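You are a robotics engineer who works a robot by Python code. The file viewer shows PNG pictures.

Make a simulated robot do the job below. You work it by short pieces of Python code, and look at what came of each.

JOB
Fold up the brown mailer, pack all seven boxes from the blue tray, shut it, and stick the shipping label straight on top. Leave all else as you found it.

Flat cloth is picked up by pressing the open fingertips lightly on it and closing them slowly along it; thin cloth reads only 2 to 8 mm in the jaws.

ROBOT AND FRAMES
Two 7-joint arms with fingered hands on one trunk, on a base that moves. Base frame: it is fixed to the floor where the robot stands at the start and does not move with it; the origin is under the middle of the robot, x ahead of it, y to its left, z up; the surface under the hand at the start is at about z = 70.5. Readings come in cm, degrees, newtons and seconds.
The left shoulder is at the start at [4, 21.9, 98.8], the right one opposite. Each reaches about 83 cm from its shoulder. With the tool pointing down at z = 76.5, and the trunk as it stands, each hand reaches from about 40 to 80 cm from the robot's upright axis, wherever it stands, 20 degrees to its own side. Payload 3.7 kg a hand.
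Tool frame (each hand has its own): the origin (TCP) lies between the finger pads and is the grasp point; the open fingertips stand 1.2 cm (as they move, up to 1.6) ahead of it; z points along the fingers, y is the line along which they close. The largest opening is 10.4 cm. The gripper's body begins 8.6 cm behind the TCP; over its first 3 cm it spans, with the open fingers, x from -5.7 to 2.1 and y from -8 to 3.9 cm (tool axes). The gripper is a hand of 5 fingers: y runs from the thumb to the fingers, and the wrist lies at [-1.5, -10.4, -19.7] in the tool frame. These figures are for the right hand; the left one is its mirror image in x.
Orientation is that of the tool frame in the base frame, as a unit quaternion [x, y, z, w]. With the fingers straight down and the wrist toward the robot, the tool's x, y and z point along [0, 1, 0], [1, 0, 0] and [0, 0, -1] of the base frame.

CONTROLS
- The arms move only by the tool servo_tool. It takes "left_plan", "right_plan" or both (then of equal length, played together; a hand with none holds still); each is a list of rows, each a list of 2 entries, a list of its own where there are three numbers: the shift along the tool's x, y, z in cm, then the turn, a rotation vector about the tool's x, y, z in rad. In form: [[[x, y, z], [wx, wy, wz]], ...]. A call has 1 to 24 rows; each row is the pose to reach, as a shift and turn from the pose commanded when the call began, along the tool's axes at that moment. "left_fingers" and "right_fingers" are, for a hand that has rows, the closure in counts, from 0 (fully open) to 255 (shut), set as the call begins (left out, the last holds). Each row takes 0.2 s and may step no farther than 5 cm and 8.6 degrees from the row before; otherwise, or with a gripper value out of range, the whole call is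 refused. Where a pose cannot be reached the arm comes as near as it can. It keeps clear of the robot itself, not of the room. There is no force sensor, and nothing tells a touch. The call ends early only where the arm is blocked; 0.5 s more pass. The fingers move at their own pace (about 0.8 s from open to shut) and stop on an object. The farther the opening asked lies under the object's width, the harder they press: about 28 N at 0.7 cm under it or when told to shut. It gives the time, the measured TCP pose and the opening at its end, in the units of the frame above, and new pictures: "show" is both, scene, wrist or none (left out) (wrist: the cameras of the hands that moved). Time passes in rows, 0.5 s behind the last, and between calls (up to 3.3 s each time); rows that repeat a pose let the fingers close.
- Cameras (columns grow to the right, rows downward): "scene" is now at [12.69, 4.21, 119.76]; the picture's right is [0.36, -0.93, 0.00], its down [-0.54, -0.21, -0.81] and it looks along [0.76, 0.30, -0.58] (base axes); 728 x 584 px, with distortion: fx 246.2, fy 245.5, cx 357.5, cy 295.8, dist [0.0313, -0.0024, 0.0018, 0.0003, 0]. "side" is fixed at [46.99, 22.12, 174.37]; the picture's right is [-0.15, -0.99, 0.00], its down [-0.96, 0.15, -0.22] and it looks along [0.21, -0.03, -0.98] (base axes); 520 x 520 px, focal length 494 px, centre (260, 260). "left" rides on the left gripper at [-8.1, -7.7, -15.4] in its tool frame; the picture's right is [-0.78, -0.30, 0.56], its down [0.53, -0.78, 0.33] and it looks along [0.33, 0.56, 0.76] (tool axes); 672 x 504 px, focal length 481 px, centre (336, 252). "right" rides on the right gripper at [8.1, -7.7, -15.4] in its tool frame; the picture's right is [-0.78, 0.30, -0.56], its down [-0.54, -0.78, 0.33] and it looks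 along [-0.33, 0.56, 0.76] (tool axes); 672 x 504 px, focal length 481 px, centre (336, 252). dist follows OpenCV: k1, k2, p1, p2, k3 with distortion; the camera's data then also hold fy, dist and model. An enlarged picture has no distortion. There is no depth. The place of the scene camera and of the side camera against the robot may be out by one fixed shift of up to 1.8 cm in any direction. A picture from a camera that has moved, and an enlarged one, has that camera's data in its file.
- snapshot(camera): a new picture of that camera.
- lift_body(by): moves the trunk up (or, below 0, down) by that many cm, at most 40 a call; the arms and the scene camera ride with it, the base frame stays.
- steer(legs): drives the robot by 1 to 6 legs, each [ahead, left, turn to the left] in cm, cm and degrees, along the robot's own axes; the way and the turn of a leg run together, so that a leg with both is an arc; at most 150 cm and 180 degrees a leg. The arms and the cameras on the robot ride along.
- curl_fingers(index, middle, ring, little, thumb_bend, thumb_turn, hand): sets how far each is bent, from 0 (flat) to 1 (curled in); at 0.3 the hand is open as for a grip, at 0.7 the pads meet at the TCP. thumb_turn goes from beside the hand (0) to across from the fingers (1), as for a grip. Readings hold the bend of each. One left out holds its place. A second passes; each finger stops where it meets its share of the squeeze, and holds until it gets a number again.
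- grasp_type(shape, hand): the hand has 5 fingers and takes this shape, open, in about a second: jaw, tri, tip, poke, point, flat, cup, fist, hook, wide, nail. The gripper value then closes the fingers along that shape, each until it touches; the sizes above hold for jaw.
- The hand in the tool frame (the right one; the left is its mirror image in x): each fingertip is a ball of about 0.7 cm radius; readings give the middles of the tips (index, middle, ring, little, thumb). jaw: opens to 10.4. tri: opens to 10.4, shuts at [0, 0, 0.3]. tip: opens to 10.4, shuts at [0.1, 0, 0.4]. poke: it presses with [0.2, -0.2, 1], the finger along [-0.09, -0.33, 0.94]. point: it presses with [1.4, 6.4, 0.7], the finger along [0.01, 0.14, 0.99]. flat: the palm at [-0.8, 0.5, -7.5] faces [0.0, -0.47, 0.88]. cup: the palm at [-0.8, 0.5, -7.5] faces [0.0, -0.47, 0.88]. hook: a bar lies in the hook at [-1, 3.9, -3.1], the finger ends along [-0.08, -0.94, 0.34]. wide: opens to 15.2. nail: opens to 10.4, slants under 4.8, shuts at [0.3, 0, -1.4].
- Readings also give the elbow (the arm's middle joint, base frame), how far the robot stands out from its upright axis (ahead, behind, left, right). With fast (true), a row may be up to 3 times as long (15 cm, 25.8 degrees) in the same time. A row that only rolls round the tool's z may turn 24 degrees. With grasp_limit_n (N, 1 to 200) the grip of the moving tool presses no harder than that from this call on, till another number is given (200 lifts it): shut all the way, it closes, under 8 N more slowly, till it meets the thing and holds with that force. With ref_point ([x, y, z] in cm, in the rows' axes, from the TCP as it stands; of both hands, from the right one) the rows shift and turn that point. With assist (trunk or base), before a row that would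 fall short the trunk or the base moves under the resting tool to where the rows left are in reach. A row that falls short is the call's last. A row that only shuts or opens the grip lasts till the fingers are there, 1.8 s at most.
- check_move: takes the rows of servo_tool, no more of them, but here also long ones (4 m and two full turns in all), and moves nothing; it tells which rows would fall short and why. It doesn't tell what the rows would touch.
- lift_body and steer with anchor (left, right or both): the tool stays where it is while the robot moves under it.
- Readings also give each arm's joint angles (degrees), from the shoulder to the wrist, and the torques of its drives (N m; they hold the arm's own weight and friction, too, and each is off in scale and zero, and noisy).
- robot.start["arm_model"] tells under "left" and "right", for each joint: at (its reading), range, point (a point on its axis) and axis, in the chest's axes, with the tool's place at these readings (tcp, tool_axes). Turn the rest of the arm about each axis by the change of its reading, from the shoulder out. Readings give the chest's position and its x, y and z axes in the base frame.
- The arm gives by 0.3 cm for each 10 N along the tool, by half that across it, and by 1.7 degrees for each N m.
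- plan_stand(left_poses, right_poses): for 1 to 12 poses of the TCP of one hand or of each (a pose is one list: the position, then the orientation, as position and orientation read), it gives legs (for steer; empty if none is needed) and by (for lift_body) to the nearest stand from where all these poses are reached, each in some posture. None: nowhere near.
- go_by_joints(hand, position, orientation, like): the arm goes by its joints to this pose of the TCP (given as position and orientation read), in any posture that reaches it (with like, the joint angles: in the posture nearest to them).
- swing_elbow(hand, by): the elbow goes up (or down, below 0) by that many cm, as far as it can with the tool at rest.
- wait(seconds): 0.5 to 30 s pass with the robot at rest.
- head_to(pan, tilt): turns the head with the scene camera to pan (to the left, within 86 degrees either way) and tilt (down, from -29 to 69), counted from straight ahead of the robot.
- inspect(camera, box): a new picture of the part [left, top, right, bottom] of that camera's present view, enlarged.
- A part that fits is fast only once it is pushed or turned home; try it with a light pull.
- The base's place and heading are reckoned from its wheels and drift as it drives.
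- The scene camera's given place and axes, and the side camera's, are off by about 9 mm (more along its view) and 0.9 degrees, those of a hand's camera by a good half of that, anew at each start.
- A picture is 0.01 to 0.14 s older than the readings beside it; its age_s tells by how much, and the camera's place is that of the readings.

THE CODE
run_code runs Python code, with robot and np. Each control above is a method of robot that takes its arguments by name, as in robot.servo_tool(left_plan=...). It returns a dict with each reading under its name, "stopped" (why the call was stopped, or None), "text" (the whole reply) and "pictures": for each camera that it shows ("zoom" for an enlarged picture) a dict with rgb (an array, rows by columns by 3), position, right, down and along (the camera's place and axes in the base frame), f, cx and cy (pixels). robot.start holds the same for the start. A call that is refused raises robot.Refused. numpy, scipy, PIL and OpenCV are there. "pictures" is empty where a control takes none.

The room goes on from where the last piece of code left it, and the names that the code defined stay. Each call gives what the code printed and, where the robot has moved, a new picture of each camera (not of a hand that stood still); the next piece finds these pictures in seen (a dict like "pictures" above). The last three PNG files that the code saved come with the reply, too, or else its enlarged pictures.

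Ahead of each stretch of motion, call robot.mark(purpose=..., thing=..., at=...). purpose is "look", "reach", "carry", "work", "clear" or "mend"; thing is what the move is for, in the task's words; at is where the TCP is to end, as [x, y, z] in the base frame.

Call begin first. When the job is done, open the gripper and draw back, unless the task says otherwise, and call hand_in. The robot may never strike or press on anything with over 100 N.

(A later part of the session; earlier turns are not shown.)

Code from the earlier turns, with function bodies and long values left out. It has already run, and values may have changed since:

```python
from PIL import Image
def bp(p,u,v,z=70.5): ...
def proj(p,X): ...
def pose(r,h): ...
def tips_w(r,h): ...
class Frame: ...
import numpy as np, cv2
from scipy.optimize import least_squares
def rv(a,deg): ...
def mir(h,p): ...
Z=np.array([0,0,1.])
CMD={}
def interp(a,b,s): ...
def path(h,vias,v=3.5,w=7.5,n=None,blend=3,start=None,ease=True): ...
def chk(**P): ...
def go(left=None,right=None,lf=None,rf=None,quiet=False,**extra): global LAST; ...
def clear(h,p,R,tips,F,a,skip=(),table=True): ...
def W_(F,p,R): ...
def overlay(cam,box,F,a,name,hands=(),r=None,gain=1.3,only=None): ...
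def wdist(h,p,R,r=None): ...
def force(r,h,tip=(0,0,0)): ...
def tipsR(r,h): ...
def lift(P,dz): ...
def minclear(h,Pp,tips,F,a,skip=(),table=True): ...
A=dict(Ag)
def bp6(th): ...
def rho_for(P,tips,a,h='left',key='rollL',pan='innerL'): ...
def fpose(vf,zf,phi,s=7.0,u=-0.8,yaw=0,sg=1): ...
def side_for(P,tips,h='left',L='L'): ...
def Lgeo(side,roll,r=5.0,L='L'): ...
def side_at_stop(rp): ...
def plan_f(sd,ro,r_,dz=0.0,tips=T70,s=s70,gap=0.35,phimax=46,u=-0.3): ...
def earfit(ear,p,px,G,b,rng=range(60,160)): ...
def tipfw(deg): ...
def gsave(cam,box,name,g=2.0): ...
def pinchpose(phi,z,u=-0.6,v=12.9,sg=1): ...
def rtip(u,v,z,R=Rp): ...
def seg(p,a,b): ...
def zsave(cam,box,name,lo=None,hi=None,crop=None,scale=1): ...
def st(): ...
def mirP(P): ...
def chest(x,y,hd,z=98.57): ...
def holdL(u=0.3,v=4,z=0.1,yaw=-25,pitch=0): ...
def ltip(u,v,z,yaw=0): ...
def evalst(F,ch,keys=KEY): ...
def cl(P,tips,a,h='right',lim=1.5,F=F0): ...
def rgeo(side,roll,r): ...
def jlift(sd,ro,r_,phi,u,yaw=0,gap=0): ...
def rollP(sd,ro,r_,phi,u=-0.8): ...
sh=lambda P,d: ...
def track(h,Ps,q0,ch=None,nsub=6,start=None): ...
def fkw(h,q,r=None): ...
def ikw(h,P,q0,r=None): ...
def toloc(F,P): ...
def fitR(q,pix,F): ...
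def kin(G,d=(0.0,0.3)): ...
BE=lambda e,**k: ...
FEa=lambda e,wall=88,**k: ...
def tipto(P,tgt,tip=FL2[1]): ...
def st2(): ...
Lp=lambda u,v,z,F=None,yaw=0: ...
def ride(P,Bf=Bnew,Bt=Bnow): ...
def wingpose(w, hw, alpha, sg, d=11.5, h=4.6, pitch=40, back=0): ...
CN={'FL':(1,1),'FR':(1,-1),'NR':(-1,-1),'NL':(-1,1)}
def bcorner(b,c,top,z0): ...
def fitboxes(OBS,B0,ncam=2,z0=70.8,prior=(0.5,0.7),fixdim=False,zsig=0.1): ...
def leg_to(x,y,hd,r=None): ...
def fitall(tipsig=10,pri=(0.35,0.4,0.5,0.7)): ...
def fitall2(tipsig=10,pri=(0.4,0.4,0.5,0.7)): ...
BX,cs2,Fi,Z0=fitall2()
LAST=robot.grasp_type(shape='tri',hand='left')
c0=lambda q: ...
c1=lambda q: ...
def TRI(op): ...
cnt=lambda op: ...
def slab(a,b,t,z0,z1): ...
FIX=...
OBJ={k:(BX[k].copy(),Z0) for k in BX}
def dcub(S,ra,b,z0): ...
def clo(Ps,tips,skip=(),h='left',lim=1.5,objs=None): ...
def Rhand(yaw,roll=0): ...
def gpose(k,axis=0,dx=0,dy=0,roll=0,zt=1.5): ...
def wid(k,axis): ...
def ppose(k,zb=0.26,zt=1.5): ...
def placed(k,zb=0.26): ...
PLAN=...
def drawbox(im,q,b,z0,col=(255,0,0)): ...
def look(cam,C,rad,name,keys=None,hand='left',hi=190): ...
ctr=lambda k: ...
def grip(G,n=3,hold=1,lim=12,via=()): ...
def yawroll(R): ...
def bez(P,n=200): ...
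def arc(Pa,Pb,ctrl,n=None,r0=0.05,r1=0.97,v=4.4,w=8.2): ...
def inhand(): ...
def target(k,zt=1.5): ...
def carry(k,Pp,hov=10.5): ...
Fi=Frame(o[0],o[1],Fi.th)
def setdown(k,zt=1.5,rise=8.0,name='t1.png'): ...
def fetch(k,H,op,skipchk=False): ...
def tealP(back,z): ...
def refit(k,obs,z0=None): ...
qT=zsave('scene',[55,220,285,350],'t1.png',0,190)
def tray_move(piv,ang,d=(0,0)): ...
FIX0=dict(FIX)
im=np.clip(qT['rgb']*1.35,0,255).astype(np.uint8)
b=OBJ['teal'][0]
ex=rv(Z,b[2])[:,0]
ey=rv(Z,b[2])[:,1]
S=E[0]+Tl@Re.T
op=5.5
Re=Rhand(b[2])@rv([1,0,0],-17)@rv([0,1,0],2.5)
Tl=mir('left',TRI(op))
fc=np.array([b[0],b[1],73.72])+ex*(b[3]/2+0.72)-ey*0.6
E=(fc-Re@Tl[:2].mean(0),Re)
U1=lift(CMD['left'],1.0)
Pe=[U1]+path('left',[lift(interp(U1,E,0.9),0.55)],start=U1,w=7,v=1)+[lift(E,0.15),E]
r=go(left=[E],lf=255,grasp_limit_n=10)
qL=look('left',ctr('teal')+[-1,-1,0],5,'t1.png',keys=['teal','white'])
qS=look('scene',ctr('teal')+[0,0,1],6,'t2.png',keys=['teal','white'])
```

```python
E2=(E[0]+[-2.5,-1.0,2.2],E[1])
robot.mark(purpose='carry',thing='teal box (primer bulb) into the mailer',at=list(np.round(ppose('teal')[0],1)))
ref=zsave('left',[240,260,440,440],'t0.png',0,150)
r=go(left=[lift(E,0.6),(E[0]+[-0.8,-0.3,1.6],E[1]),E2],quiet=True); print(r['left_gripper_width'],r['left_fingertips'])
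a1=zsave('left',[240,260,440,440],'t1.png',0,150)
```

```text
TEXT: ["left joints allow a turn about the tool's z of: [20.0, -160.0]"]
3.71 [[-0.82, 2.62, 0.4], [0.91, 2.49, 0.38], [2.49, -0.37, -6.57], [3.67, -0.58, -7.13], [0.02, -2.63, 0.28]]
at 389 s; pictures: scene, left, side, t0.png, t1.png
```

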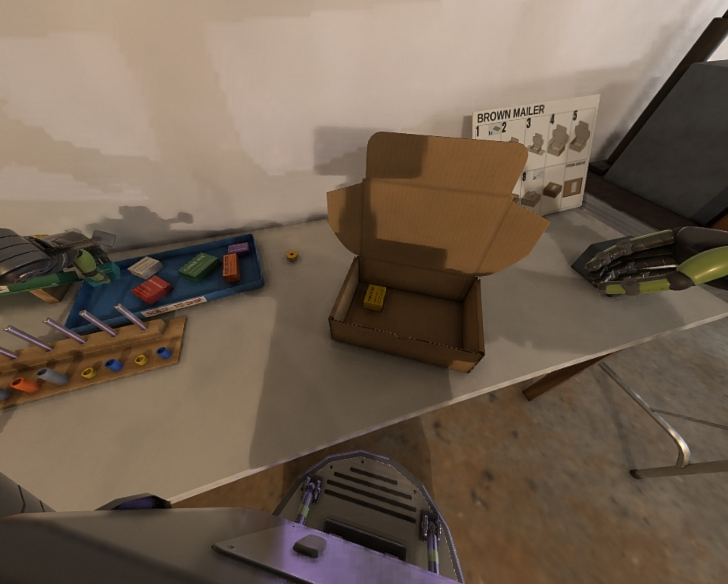

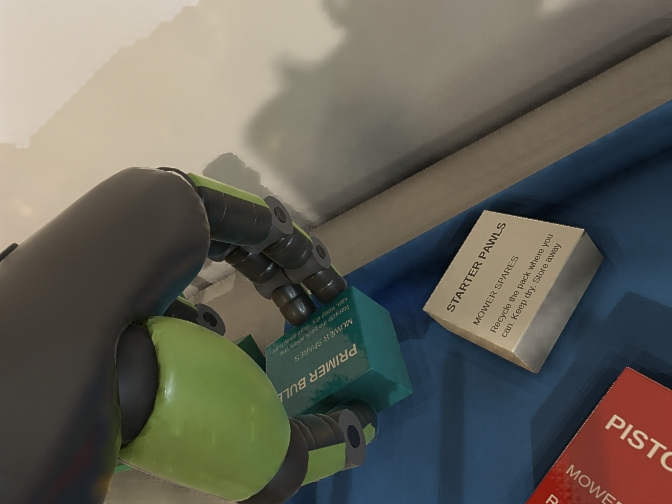

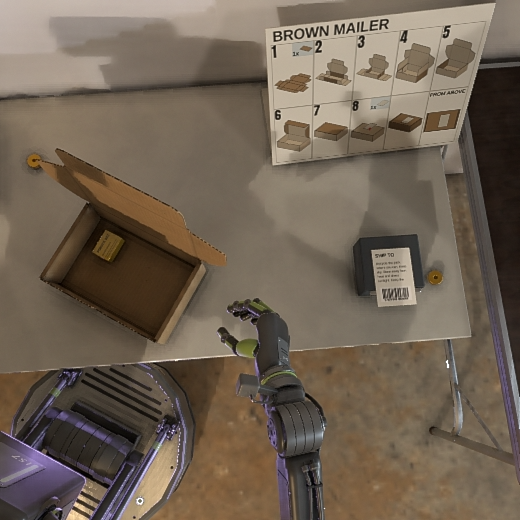

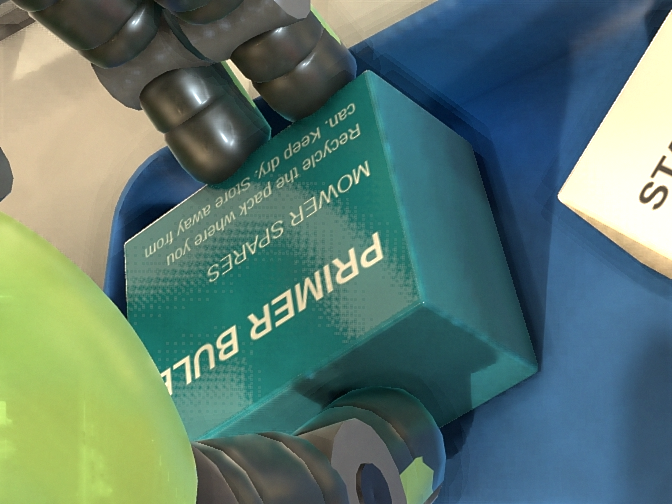

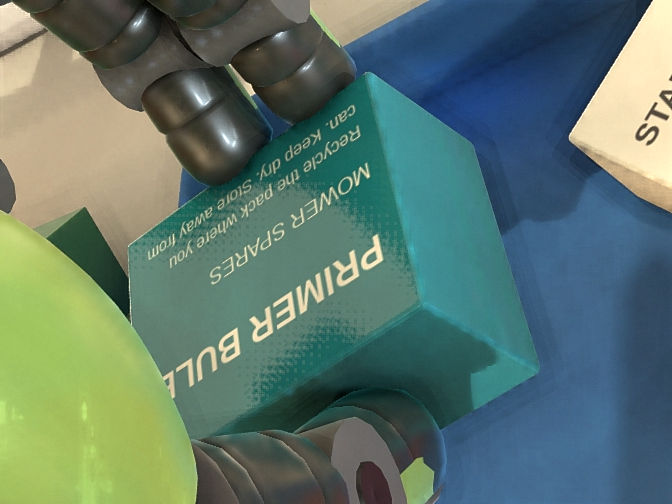

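```python
a2=zsave('left',[240,260,440,440],'t2.png',0,150)
def tealmask(q):
    im=q['rgb'].astype(float); return (im[...,1]>1.6*im[...,0])&(im[...,1]>0.88*im[...,2])&(im[...,1]<1.35*im[...,2])&(im[...,1]>12)
for q in (ref,a1,a2):
    m=cv2.morphologyEx(tealmask(q).astype(np.uint8),cv2.MORPH_OPEN,np.ones((7,7))); ys,xs=np.nonzero(m); print(len(xs),xs.mean().round(1),ys.mean().round(1),ys.min(),xs.max())
```

```text
66515 352.4 285.9 72 534
56172 394.3 269.3 73 538
56146 394.0 269.2 73 538
at 389 s; pictures: t2.png
```

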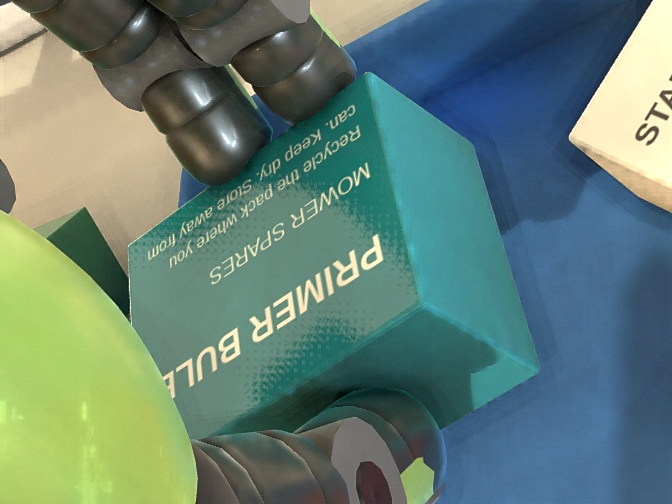

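```python
refit('teal',[(ref,dict(FR=(367,70),FL=(125,243),NR=(421,303)),dict(NR=(539,370)))])
b=OBJ['teal'][0]; Fb=Frame(b[0],b[1],b[2],Z0); relT=toloc(Fb,E); print(relT[0].round(2))
PLAN['teal'].update(at=(2.5,-7.3)); PLAN['white'].update(at=(2.4,0.4))
c=Fi.w([*PLAN['teal']['at'],0]); Pp=W_(Frame(c[0],c[1],Fi.th-90,70.5+0.26+0.1),*relT)
print(clo([Pp],TRI(4.6),('teal',)),{a:v for a,v in clear('left',*Pp,TRI(4.6),Fi,A).items() if v[0]<2},round(wdist('left',*Pp)))
def arcR(Pa,Pb,ctrl,**k):
    # like arc, but keeps the tilt relative to the yaw frame and blends it
    def split(R):
        y=R[:,1]; yaw=np.degrees(np.arctan2(y[1],y[0])); return yaw,Rhand(yaw).T@R
    (ya,Ta),(yb,Tb)=split(Pa[1]),split(Pb[1]); Pl=arc((Pa[0],Rhand(ya)),(Pb[0],Rhand(yb)),ctrl,**k); out=[]
    for p,R in Pl:
        f=(split(R)[0]-ya)/(yb-ya); out.append((p,R@interp((p,Ta),(p,Tb),f)[1]))
    return out
G=CMD['left']; Hp=lift(Pp,10.5)
Pl=arcR(G,Hp,[G[0]+[-2,-2,12],np.array([90,84,90.]),Fi.w([-3,22,19]),Hp[0]+[0,0,4]],r0=0.06)
tips=tipsR(LAST,'left'); print(len(Pl),clo(Pl,tips,('teal',)),{a:v for a,v in minclear('left',Pl,tips,Fi,A).items() if v[0]<2.5}); res=chk(left=Pl+[Pp])
```

```text
teal [107.69 106.39  10.88] moved [-0.64 -0.31  0.95] res 0.06
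[-0.08 -0.39  2.28]
{} {'innerR': (0.53, 'middleM'), 'base': (0.56, 'thumb'), 'lid': (0.59, 'wrist'), 'table': (0.82, 'thumb'), 'earBR': (0.83, 'middleM'), 'stripR': (0.83, 'middleM'), 'sideR': (1.13, 'middleM'), 'wingL': (1.6, 'wrist'), 'earFR': (1.91, 'indexM')} 46
21 {} {'tuck': (1.28, 'wrist', 20), 'lid': (1.86, 'palm', 20)}
every row is in reach
left fingertips at the last pose, as now bent (base frame): [[65.4, 37.3, 73.3], [66.9, 36.3, 73.3], [70.8, 39.3, 79.2], [72.0, 38.9, 79.7], [69.1, 40.8, 71.9]]
at 389 s; pictures: scene, side
```

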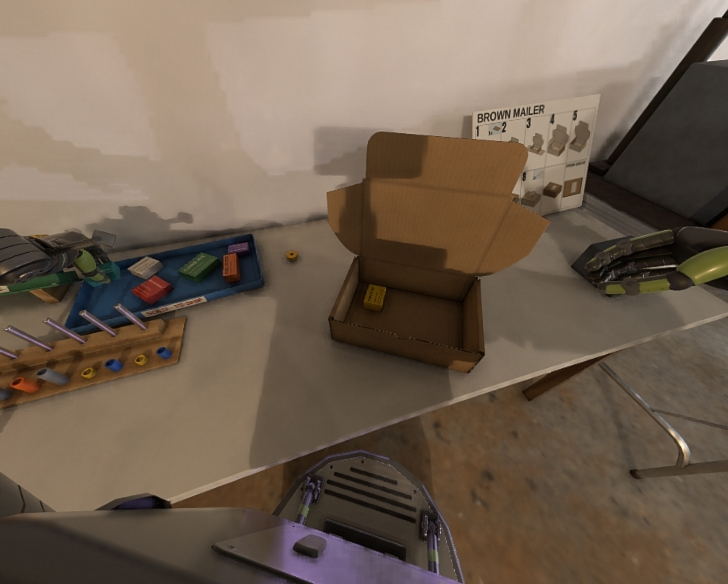

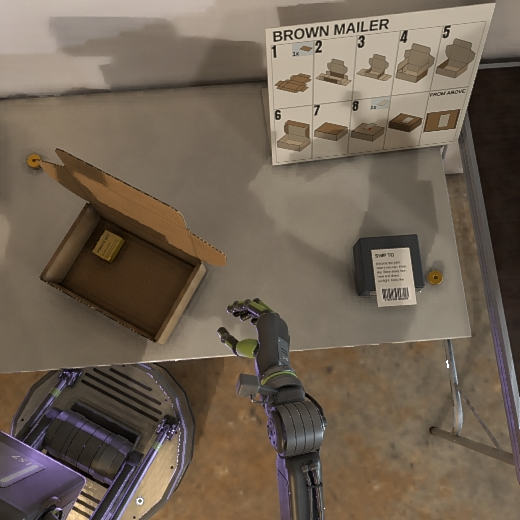

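```python
PLAN['teal'].update(at=(2.5,-7.0)); PLAN['white'].update(at=(-3.4,-6.15)); PLAN['purple'].update(at=(4.0,0.7),dx=0.8,roll=12); PLAN['green'].update(at=(-3.3,6.6)); PLAN['orange'].update(at=(-3.0,-0.05))
c=Fi.w([*PLAN['teal']['at'],0]); Pp=W_(Frame(c[0],c[1],Fi.th-90+3,70.5+0.26+0.1),*relT); Hp=lift(Pp,10.5)
print({a:v for a,v in clear('left',*Pp,TRI(4.6),Fi,A).items() if v[0]<2})
Pl=arcR(G,Hp,[G[0]+[-2,-2,12],np.array([90,84,90.]),Fi.w([-4,22,19]),Hp[0]+Fi.R@[-1,0,4]],r0=0.06); print(len(Pl),{a:v for a,v in minclear('left',Pl,tips,Fi,A).items() if v[0]<2.5})
r=go(left=Pl,quiet=True); print(r['left_gripper_width'])
a3=zsave('left',[240,260,440,440],'t1.png',0,150)
overlay('left',[0,0,672,504],Fi,A,'t2.png',hands=(),gain=1.6,only=('base','back','innerR','innerL','front','stripL','stripR'))
```

```text
{'base': (0.56, 'thumb'), 'table': (0.82, 'thumb'), 'innerR': (0.86, 'middleM'), 'stripR': (1.15, 'middleM'), 'earBR': (1.16, 'middleM'), 'lid': (1.41, 'wrist'), 'sideR': (1.46, 'middleM')}
20 {'lid': (1.95, 'palm', 19), 'tuck': (2.1, 'wrist', 19)}
TEXT: ["left joints allow a turn about the tool's z of: [140.0, -190.0]"]
3.7
at 395 s; pictures: scene, left, side, t1.png, t2.png
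```

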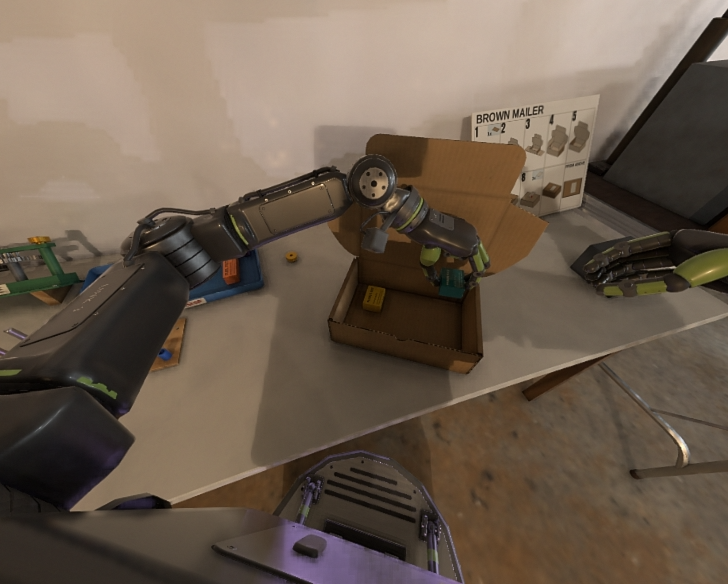

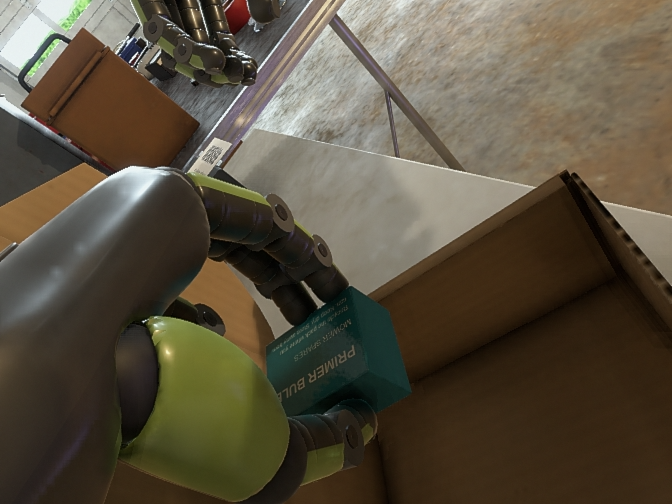

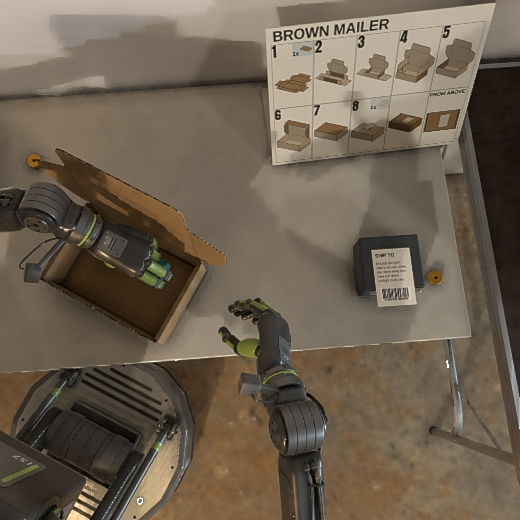

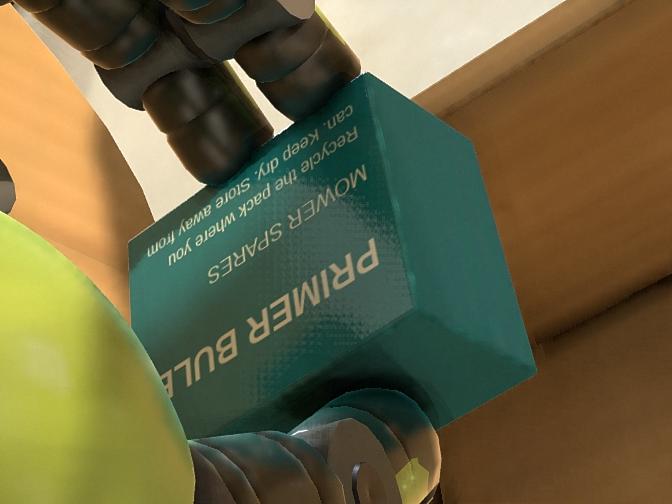

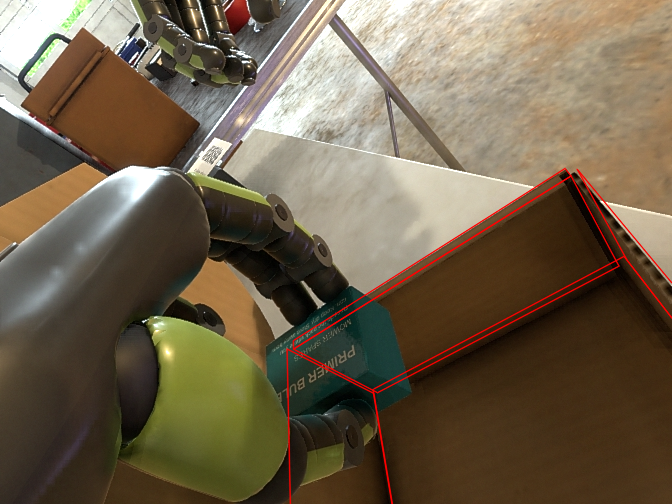

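```python
def release(k,Pp,op,pose_obj,rise=8.0):
    r=go(left=path('left',[lift(Pp,5),Pp],v=3.0,blend=0.3),quiet=True); print('down err',(pose(r,'left')[0]-Pp[0]).round(2),'F',force(r,'left')[0].round(1))
    robot.mark(purpose='clear',thing=k+' box',at=list(np.round(lift(Pp,rise)[0],1)))
    r=go(left=[Pp,lift(Pp,0.6),lift(Pp,2.6),lift(Pp,5.5),lift(Pp,rise)],lf=cnt(op),grasp_limit_n=200,quiet=True); OBJ[k]=pose_obj
pt=placed('teal'); pt[0][2]+=3
release('teal',Pp,4.8,pt)
qL=look('left',ctr('teal'),8,'t2.png',keys=['teal'])
def score(k,x,verbose=False):
    dyaw,dx,dy,mg,zt,roll,tilt=x; b,z0=OBJ[k]; w=b[3]; R0=Rhand(b[2]+dyaw); R=R0@rv([1,0,0],-tilt)@rv([0,1,0],roll)
    P=(np.array([b[0],b[1],z0+zt])-R0[:,0]*dx+R0[:,1]*dy,R); T=TRI(w+mg); c=clo([P],T,lim=5); own=c.pop(k)[0]
    Fb=Frame(b[0],b[1],b[2],z0); tl=Fb.l(P[0]+mir('left',T)[[0,1,4]]@R.T)
    m=dict(others=min(v[0] for v in c.values()),own=own,floor=tl[:,2].min()-0.7,ends=b[4]/2-np.abs(tl[:,1]).max(),top=b[5]-tl[:,2].max()+0.25)
    if verbose: print({a:round(float(v),2) for a,v in m.items()},c,tl.round(2).tolist()); return P
    return min(m['others'],m['own']+0.1,m['floor']+0.1,m['ends']+0.1,m['top']+0.1)-0.003*(abs(dyaw)+abs(tilt)+abs(roll))
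from scipy.optimize import differential_evolution
for k in ['white','purple']:
    sk=OBJ.pop('orange') if k=='purple' else None
    s=differential_evolution(lambda x:-score(k,x),[(-12,12),(-1.6,1.6),(-1,1),(0.9,2.5),(1.2,2.2),(-6,12),(0,12)],seed=1,maxiter=25,popsize=10,tol=1e-3,polish=False); print(k,s.x.round(2),round(-s.fun,2)); score(k,s.x,True)
    if sk: OBJ['orange']=sk
```

```text
TEXT: ["left joints allow a turn about the tool's z of: [140.0, -190.0]"]
down err [ 0.26 -0.02 -0.2 ] F [-2.2 -1.6 -2.6]
TEXT: ["left joints allow a turn about the tool's z of: [140.0, -180.0]"]
white [-1.14 -1.48 -0.54  1.45  1.97 -0.53  4.48] 0.27
{'others': 0.3, 'own': 0.22, 'floor': 0.73, 'ends': 0.19, 'top': 0.21} {'farrim': (0.3, 'index', 0), 'red': (0.47, 'thumb', 0), 'green': (4.94, 'thumbP', 0)} [[3.14, 0.46, 1.91], [3.18, 2.31, 1.85], [-4.13, 1.56, 1.43]]
purple [-0.21  1.24 -0.85  2.15  1.73  1.1   6.06] 0.27
{'others': 0.3, 'own': 0.23, 'floor': 0.41, 'ends': 0.31, 'top': 0.19} {'farrim': (0.3, 'middle', 0), 'rightrim': (1.09, 'index', 0), 'green': (4.48, 'littleM', 0)} [[2.7, -2.19, 1.74], [2.71, -0.34, 1.72], [-4.36, -1.22, 1.11]]
at 398 s; pictures: scene, left, side, t2.png
```

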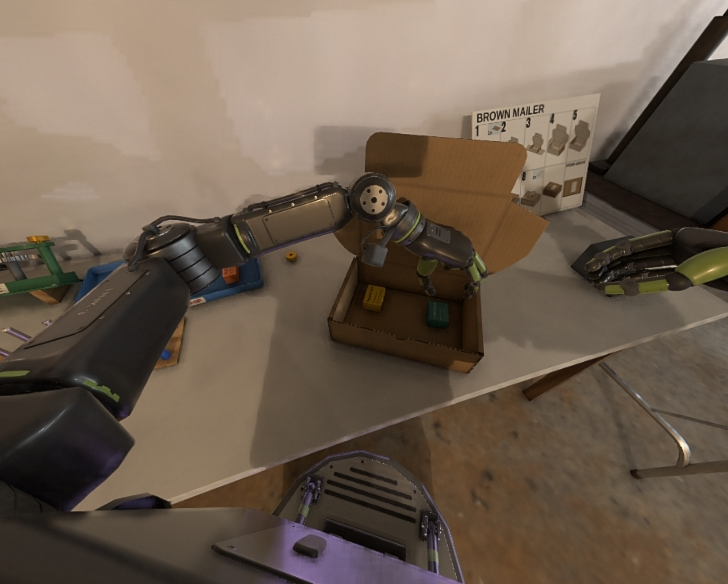

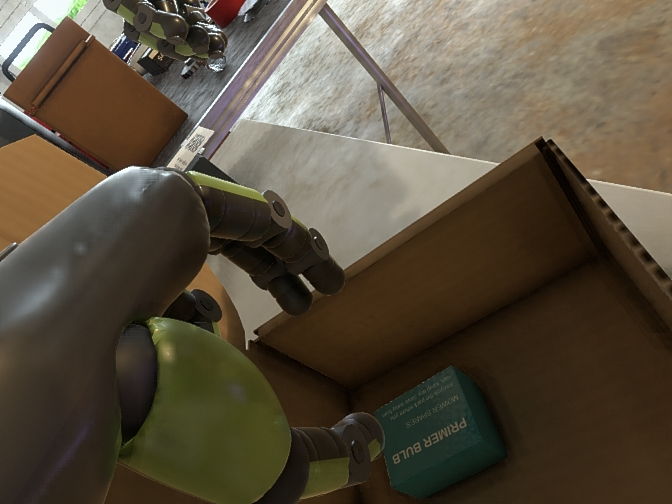

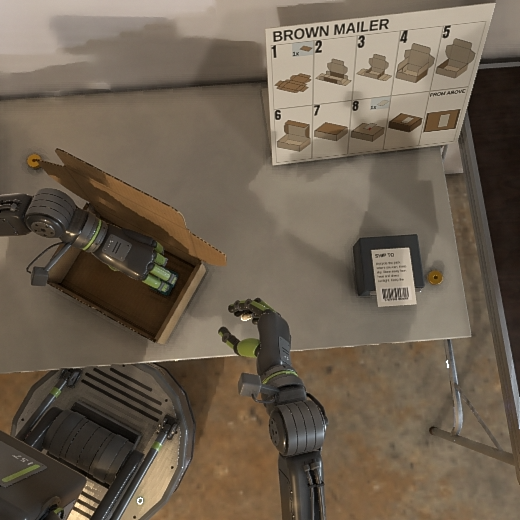

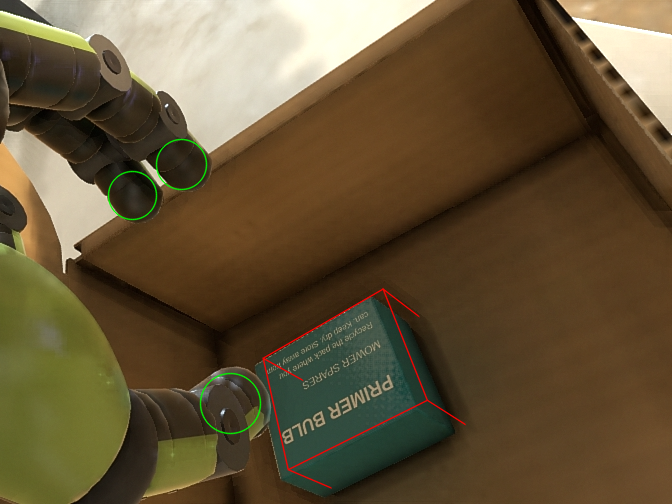

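```python
def fetch(k,H,op):
    G=CMD['left']; Pl=arcR(G,H,[G[0]+[0,0,8],Fi.w([-4,26,19]),(np.array([90,80,90.])+H[0]+[0,0,12])/2-[4,0,0],H[0]+[-1,-1,8]],r0=0.05,r1=0.95)
    print(len(Pl),clo(Pl,TRI(op)),{a:v for a,v in minclear('left',Pl,TRI(op),Fi,A).items() if v[0]<2},'wd',round(min(wdist('left',*P) for P in Pl)))
    res=chk(left=Pl)
    if 'every row' in res['text']:
        robot.mark(purpose='reach',thing=k+' box in the blue tray',at=list(np.round(H[0]-[0,0,4],1)))
        return go(left=Pl,lf=cnt(op),quiet=True)
k='green'; G=gpose(k,0,0,0,0); print(clo([G],TRI(wid(k,0)+1.8),(k,)))
r=fetch(k,lift(G,3.5),wid(k,0)+1.8)
qL=look('left',ctr(k)+[0,-2,1],8,'t1.png',keys=['green','orange','purple','white'])
```

```text
{}
25 {} {'lid': (1.95, 'palm', 0)} wd 28
every row is in reach
left fingertips at the last pose, as now bent (base frame): [[105.7, 88.0, 75.4], [104.4, 89.2, 75.4], [100.6, 87.6, 81.3], [99.8, 88.3, 81.9], [100.7, 84.1, 75.5]]
TEXT: ["left joints allow a turn about the tool's z of: [220.0, -110.0]"]
TEXT: ["left joints allow a turn about the tool's z of: [170.0, -90.0]"]
at 405 s; pictures: scene, left, side, t1.png
```

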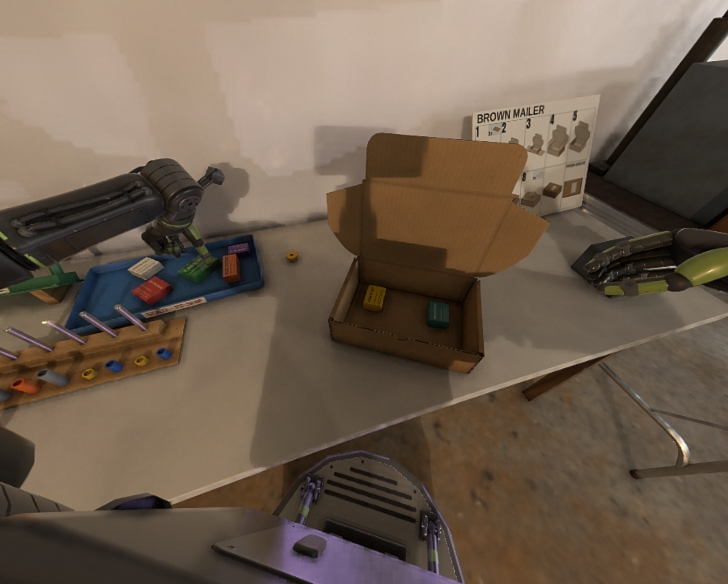

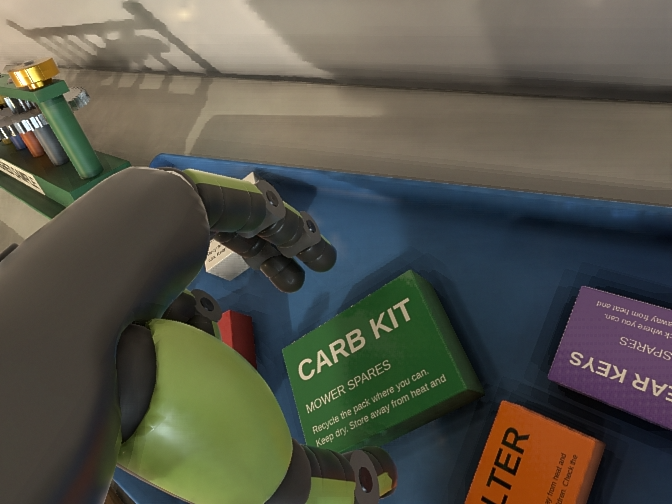

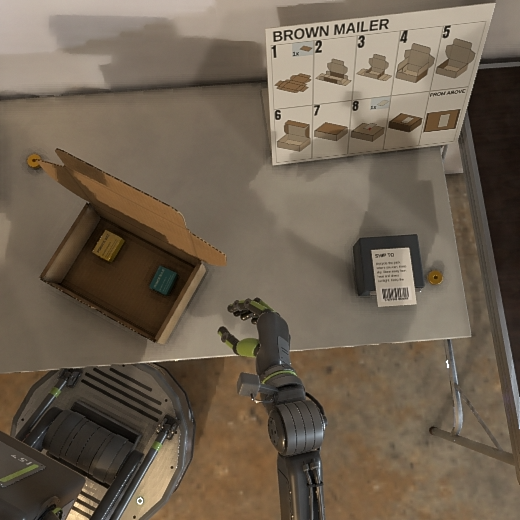

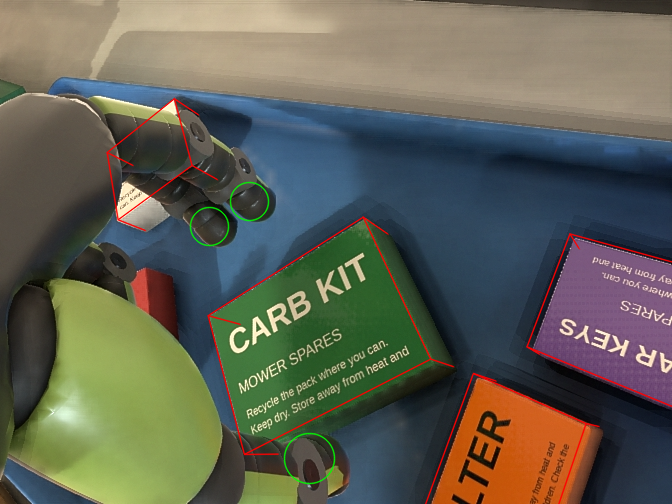

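```python
def relpose(k):
    # hand pose in the gripped box's frame, with the box centred between the measured tips
    b,z0=OBJ[k]; ax=PLAN[k]['axis']; Fb=Frame(b[0],b[1],b[2]+ax,z0); p,R=toloc(Fb,CMD['left']); t=Fb.l(CMD['left'][0]+np.array(LAST['left_fingertips'])[[0,1,4]]@CMD['left'][1].T)
    p=p-[(t[:2,0].mean()+t[2,0])/2,0,0]; return p,R
def pack(k,dyaw=0,hov=10.5):
    rel=relpose(k); zb=0.26+(BX['green'][5] if k=='red' else 0); c=Fi.w([*PLAN[k]['at'],0]); Pp=W_(Frame(c[0],c[1],Fi.th-90+dyaw,70.5+zb+0.1),*rel)
    op=wid(k,PLAN[k]['axis'])+0.55+2*abs(inhand()); objs={a:v for a,v in OBJ.items() if a!=k}
    print('place',clo([Pp],TRI(op),objs=objs),{a:v for a,v in clear('left',*Pp,TRI(op),Fi,A).items() if v[0]<1.2 and a!='table' and not a.startswith(('ear','side'))})
    G=CMD['left']; Hp=(np.r_[Pp[0][:2],max(Pp[0][2]+4,82.8)],Pp[1])
    Pl=arcR(G,Hp,[G[0]+[0,0,14],(np.array([90,80,90.])+G[0]+[0,0,16])/2-[4,2,0],Fi.w([-4,22,19]),Hp[0]+[0,0,4]],r0=0.045,r1=1.0,w=8.5)
    tips=tipsR(LAST,'left'); print(len(Pl),clo(Pl,tips,(k,)),{a:v for a,v in minclear('left',Pl,tips,Fi,A).items() if v[0]<2 and a!='table'},'wd',round(min(wdist('left',*P) for P in Pl)))
    res=chk(left=Pl+[Pp])
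    if 'every row' not in res['text']: return None
    robot.mark(purpose='carry',thing=k+' box into the mailer',at=list(np.round(Pp[0],1)))
    w0=LAST['left_gripper_width']; r=go(left=Pl,quiet=True); print('width',w0,r['left_gripper_width'])
    return Pp,op
r=grip(G)
if abs(r['left_gripper_width']-5.15)<0.4: PO=pack('green')
```

```text
TEXT: ["left joints allow a turn about the tool's z of: [170.0, -90.0]"]
TEXT: ["left joints allow a turn about the tool's z of: [170.0, -90.0]"]
width 4.9 [[-0.93, 3.19, 0.44], [0.84, 3.27, 0.36], [-0.01, -3.29, 0.29]] t 407.3 None
place {} {'base': (0.5, 'middle'), 'innerL': (0.83, 'thumbMC'), 'stripL': (1.04, 'thumbMC')}
23 {} {} wd 32
every row is in reach
left fingertips at the last pose, as now bent (base frame): [[69.0, 51.1, 71.8], [70.3, 50.1, 71.8], [74.0, 52.2, 78.3], [75.0, 51.6, 78.9], [73.6, 55.8, 71.9]]
TEXT: ["left joints allow a turn about the tool's z of: [150.0, -210.0]"]
width 4.9 4.91
at 413 s; pictures: scene, left, side
```

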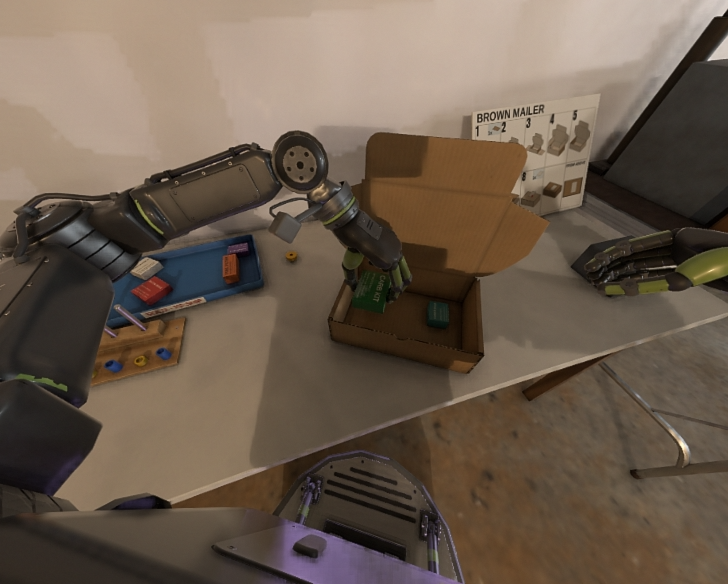

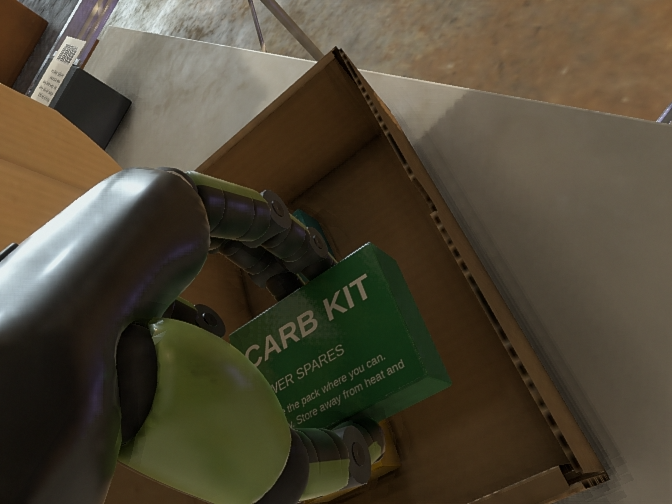

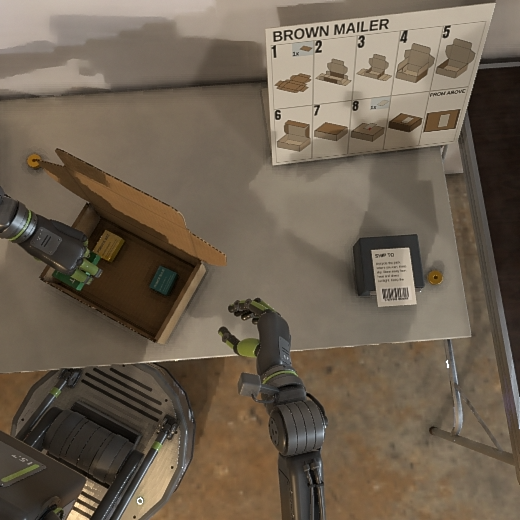

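```python
release('green',*PO,placed('green'))
qG=look('left',ctr('green'),8,'t2.png',keys=['green','yellow','teal'])
k='orange'; G=gpose(k,-90,0,-0.0,0); op=wid(k,-90)+1.6; print(clo([G],TRI(op),(k,)),round(wdist('left',*G)))
r=fetch(k,lift(G,3.5),op)
qL=look('left',ctr(k)+[0,0,1],7,'t1.png',keys=['orange','purple'])
```

```text
TEXT: ["left joints allow a turn about the tool's z of: [160.0, -170.0]"]
down err [ 0.15  0.02 -0.22] F [-2.3 -0.8 -3.3]
TEXT: ["left joints allow a turn about the tool's z of: [150.0, -180.0]"]
{'rightrim': (1.16, 'middleM', 0)} 52
13 {} {} wd 39
every row is in reach
left fingertips at the last pose, as now bent (base frame): [[98.7, 75.3, 75.3], [100.5, 75.2, 75.3], [102.3, 79.7, 81.3], [103.4, 79.7, 82.0], [99.9, 82.9, 75.5]]
TEXT: ["left joints allow a turn about the tool's z of: [60.0, -230.0]"]
at 421 s; pictures: scene, left, side, t2.png, t1.png
```

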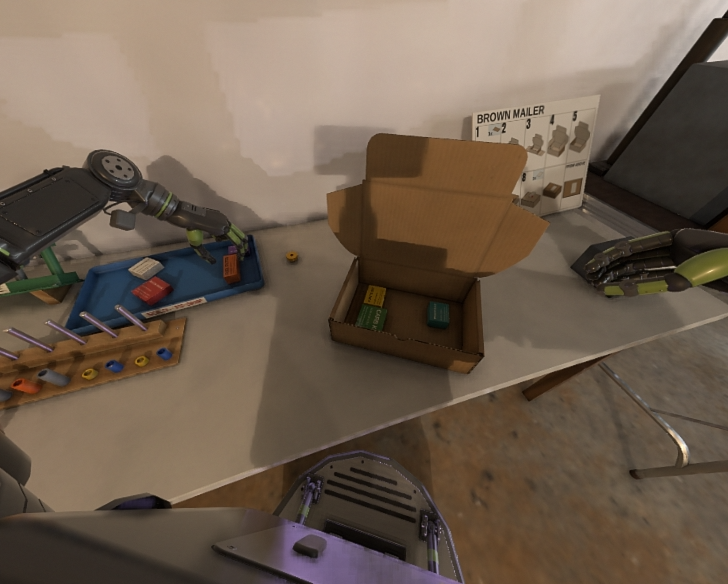

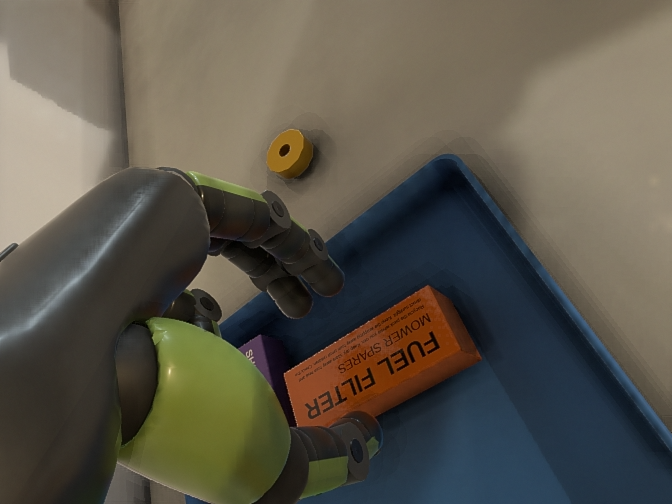

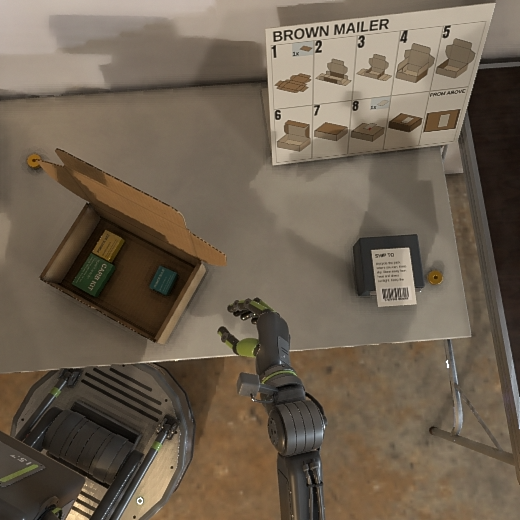

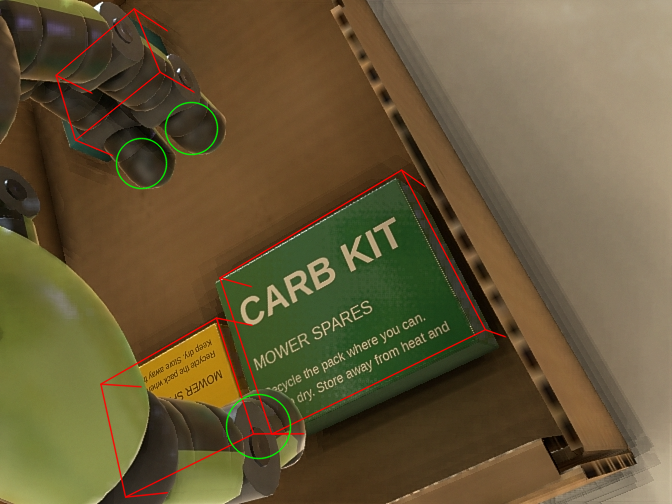

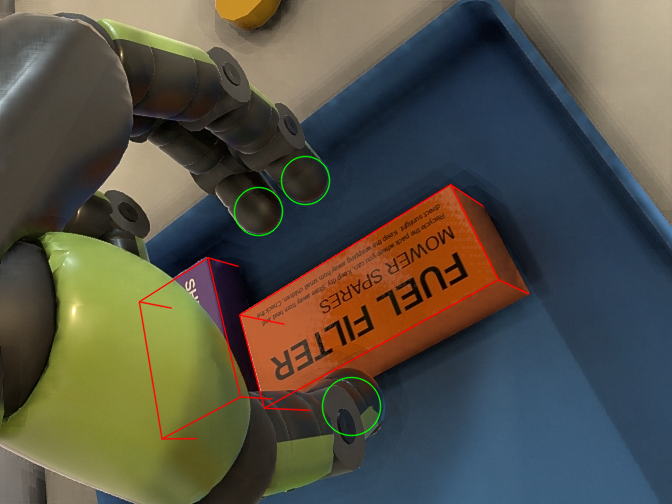

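```python
r=grip(G)
PO=pack('orange') if abs(r['left_gripper_width']-2.65)<0.4 else None
```

```text
TEXT: ["left joints allow a turn about the tool's z of: [70.0, -230.0]"]
TEXT: ["left joints allow a turn about the tool's z of: [70.0, -230.0]"]
width 2.67 [[-0.78, 1.88, 0.38], [0.87, 1.91, 0.4], [-0.01, -2.11, 0.27]] t 423.1 None
place {'teal': (1.37, 'middleM', 0), 'green': (0.31, 'thumb', 0)} {'base': (0.5, 'middle')}
15 {} {} wd 39
every row is in reach
left fingertips at the last pose, as now bent (base frame): [[66.0, 46.5, 71.8], [67.4, 45.5, 71.8], [70.2, 46.6, 77.9], [71.2, 46.0, 78.6], [69.1, 49.3, 71.9]]
TEXT: ["left joints allow a turn about the tool's z of: [150.0, -210.0]"]
width 2.67 2.43
at 427 s; pictures: scene, left, side
```

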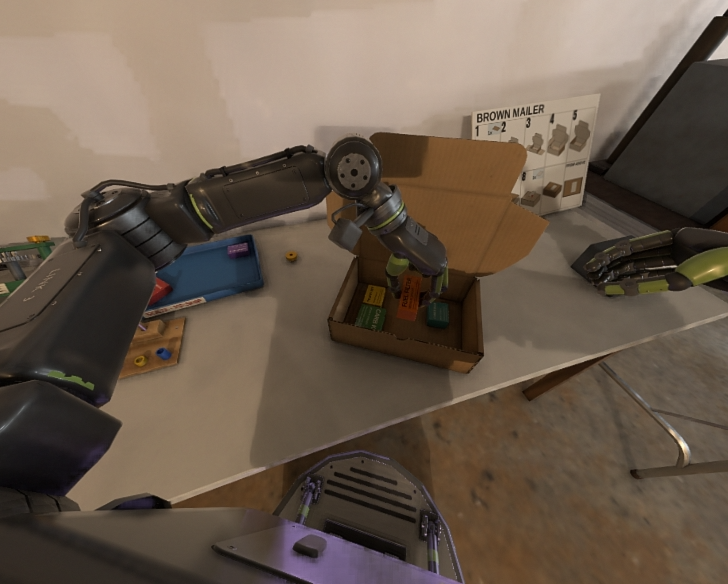

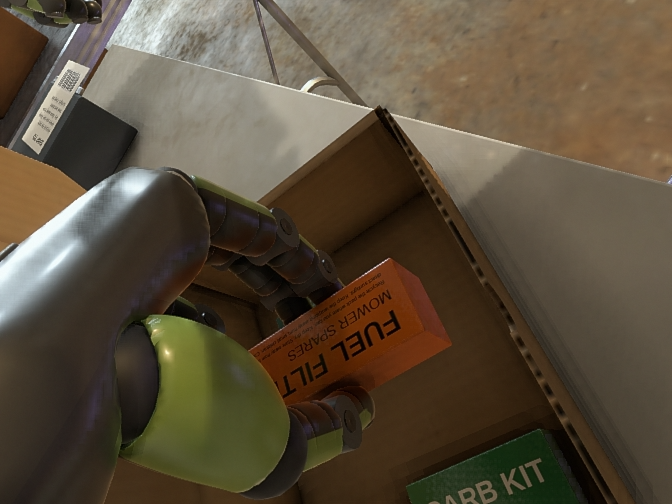

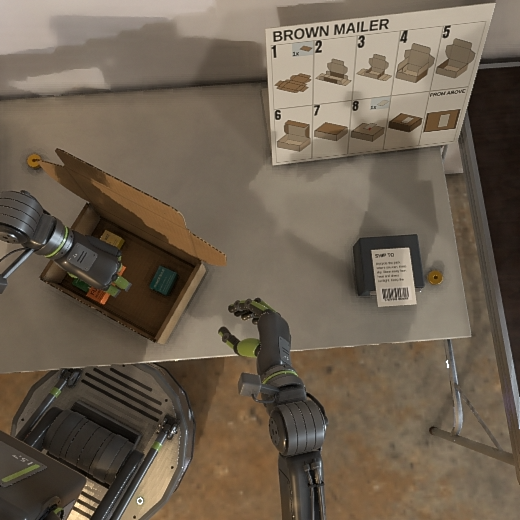

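```python
release('orange',*PO,placed('orange'))
qG=look('left',ctr('orange'),8,'t2.png',keys=['green','orange','teal'])
k='red'; PLAN[k].update(axis=-90,at=(-3.1,6.6)); G=gpose(k,-90,0,0,0,zt=1.45); op=wid(k,-90)+1.6; print(clo([G],TRI(op),(k,)),round(wdist('left',*G)))
r=fetch(k,lift(G,3.0),op)
qL=look('left',ctr(k)+[0,0,1],7,'t1.png',keys=['red','white'])
```

```text
TEXT: ["left joints allow a turn about the tool's z of: [160.0, -170.0]"]
down err [ 0.08  0.15 -0.14] F [-2.5 -1.5 -5.5]
TEXT: ["left joints allow a turn about the tool's z of: [150.0, -180.0]"]
{} 48
17 {} {} wd 36
every row is in reach
left fingertips at the last pose, as now bent (base frame): [[99.8, 93.9, 74.9], [101.2, 95.0, 74.9], [100.4, 98.5, 80.9], [101.2, 99.3, 81.5], [97.2, 98.6, 75.0]]
TEXT: ["left joints allow a turn about the tool's z of: [90.0, -210.0]"]
at 435 s; pictures: scene, left, side, t2.png, t1.png
```

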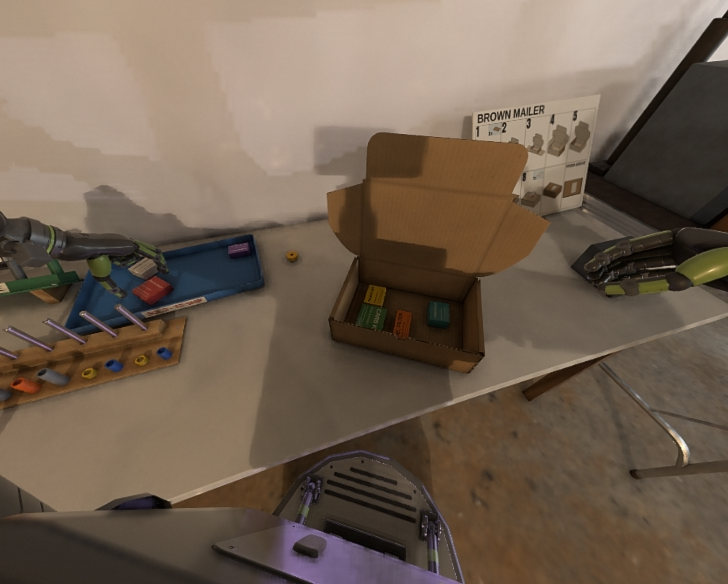

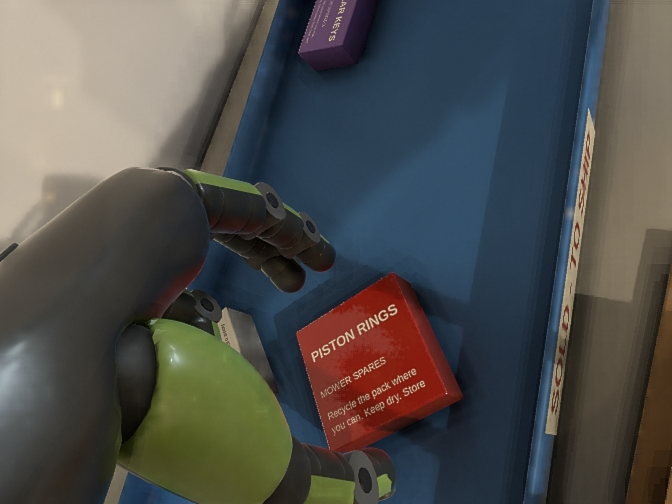

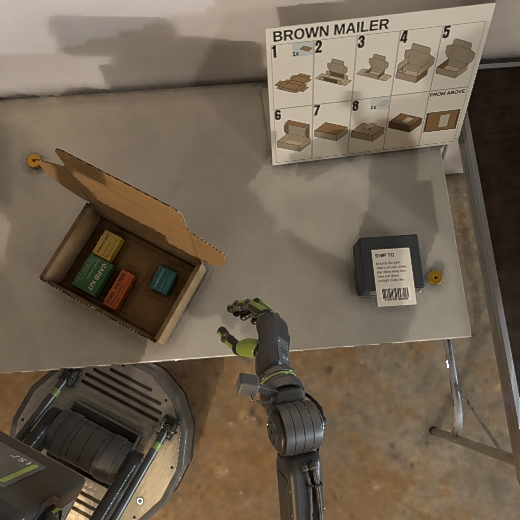

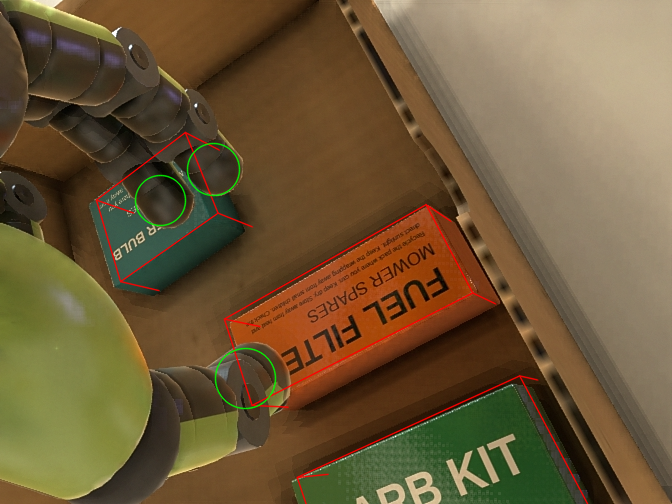

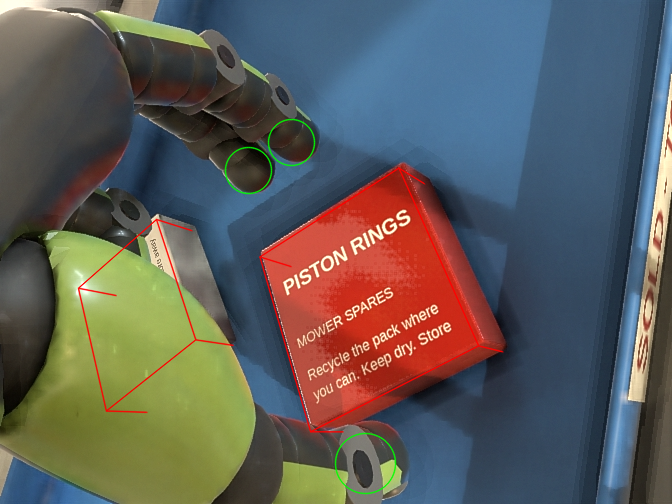

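```python
r=grip(G)
PO=pack('red') if abs(r['left_gripper_width']-5.2)<0.45 else None
```

```text
TEXT: ["left joints allow a turn about the tool's z of: [120.0, -210.0]"]
TEXT: ["left joints allow a turn about the tool's z of: [120.0, -210.0]"]
width 5.29 [[-0.87, 3.12, 0.33], [0.89, 3.24, 0.38], [-0.03, -3.74, 0.35]] t 437.9 None
place {'green': (0.97, 'thumb', 0), 'orange': (0.51, 'middle', 0)} {'innerL': (0.87, 'thumbP'), 'stripL': (1.08, 'thumbP')}
16 {} {} wd 37
every row is in reach
left fingertips at the last pose, as now bent (base frame): [[69.0, 50.9, 73.9], [70.4, 49.7, 73.9], [74.0, 51.9, 79.9], [75.0, 51.3, 80.5], [73.8, 55.8, 74.0]]
TEXT: ["left joints allow a turn about the tool's z of: [150.0, -210.0]"]
width 5.29 4.91
at 442 s; pictures: scene, left, side
```

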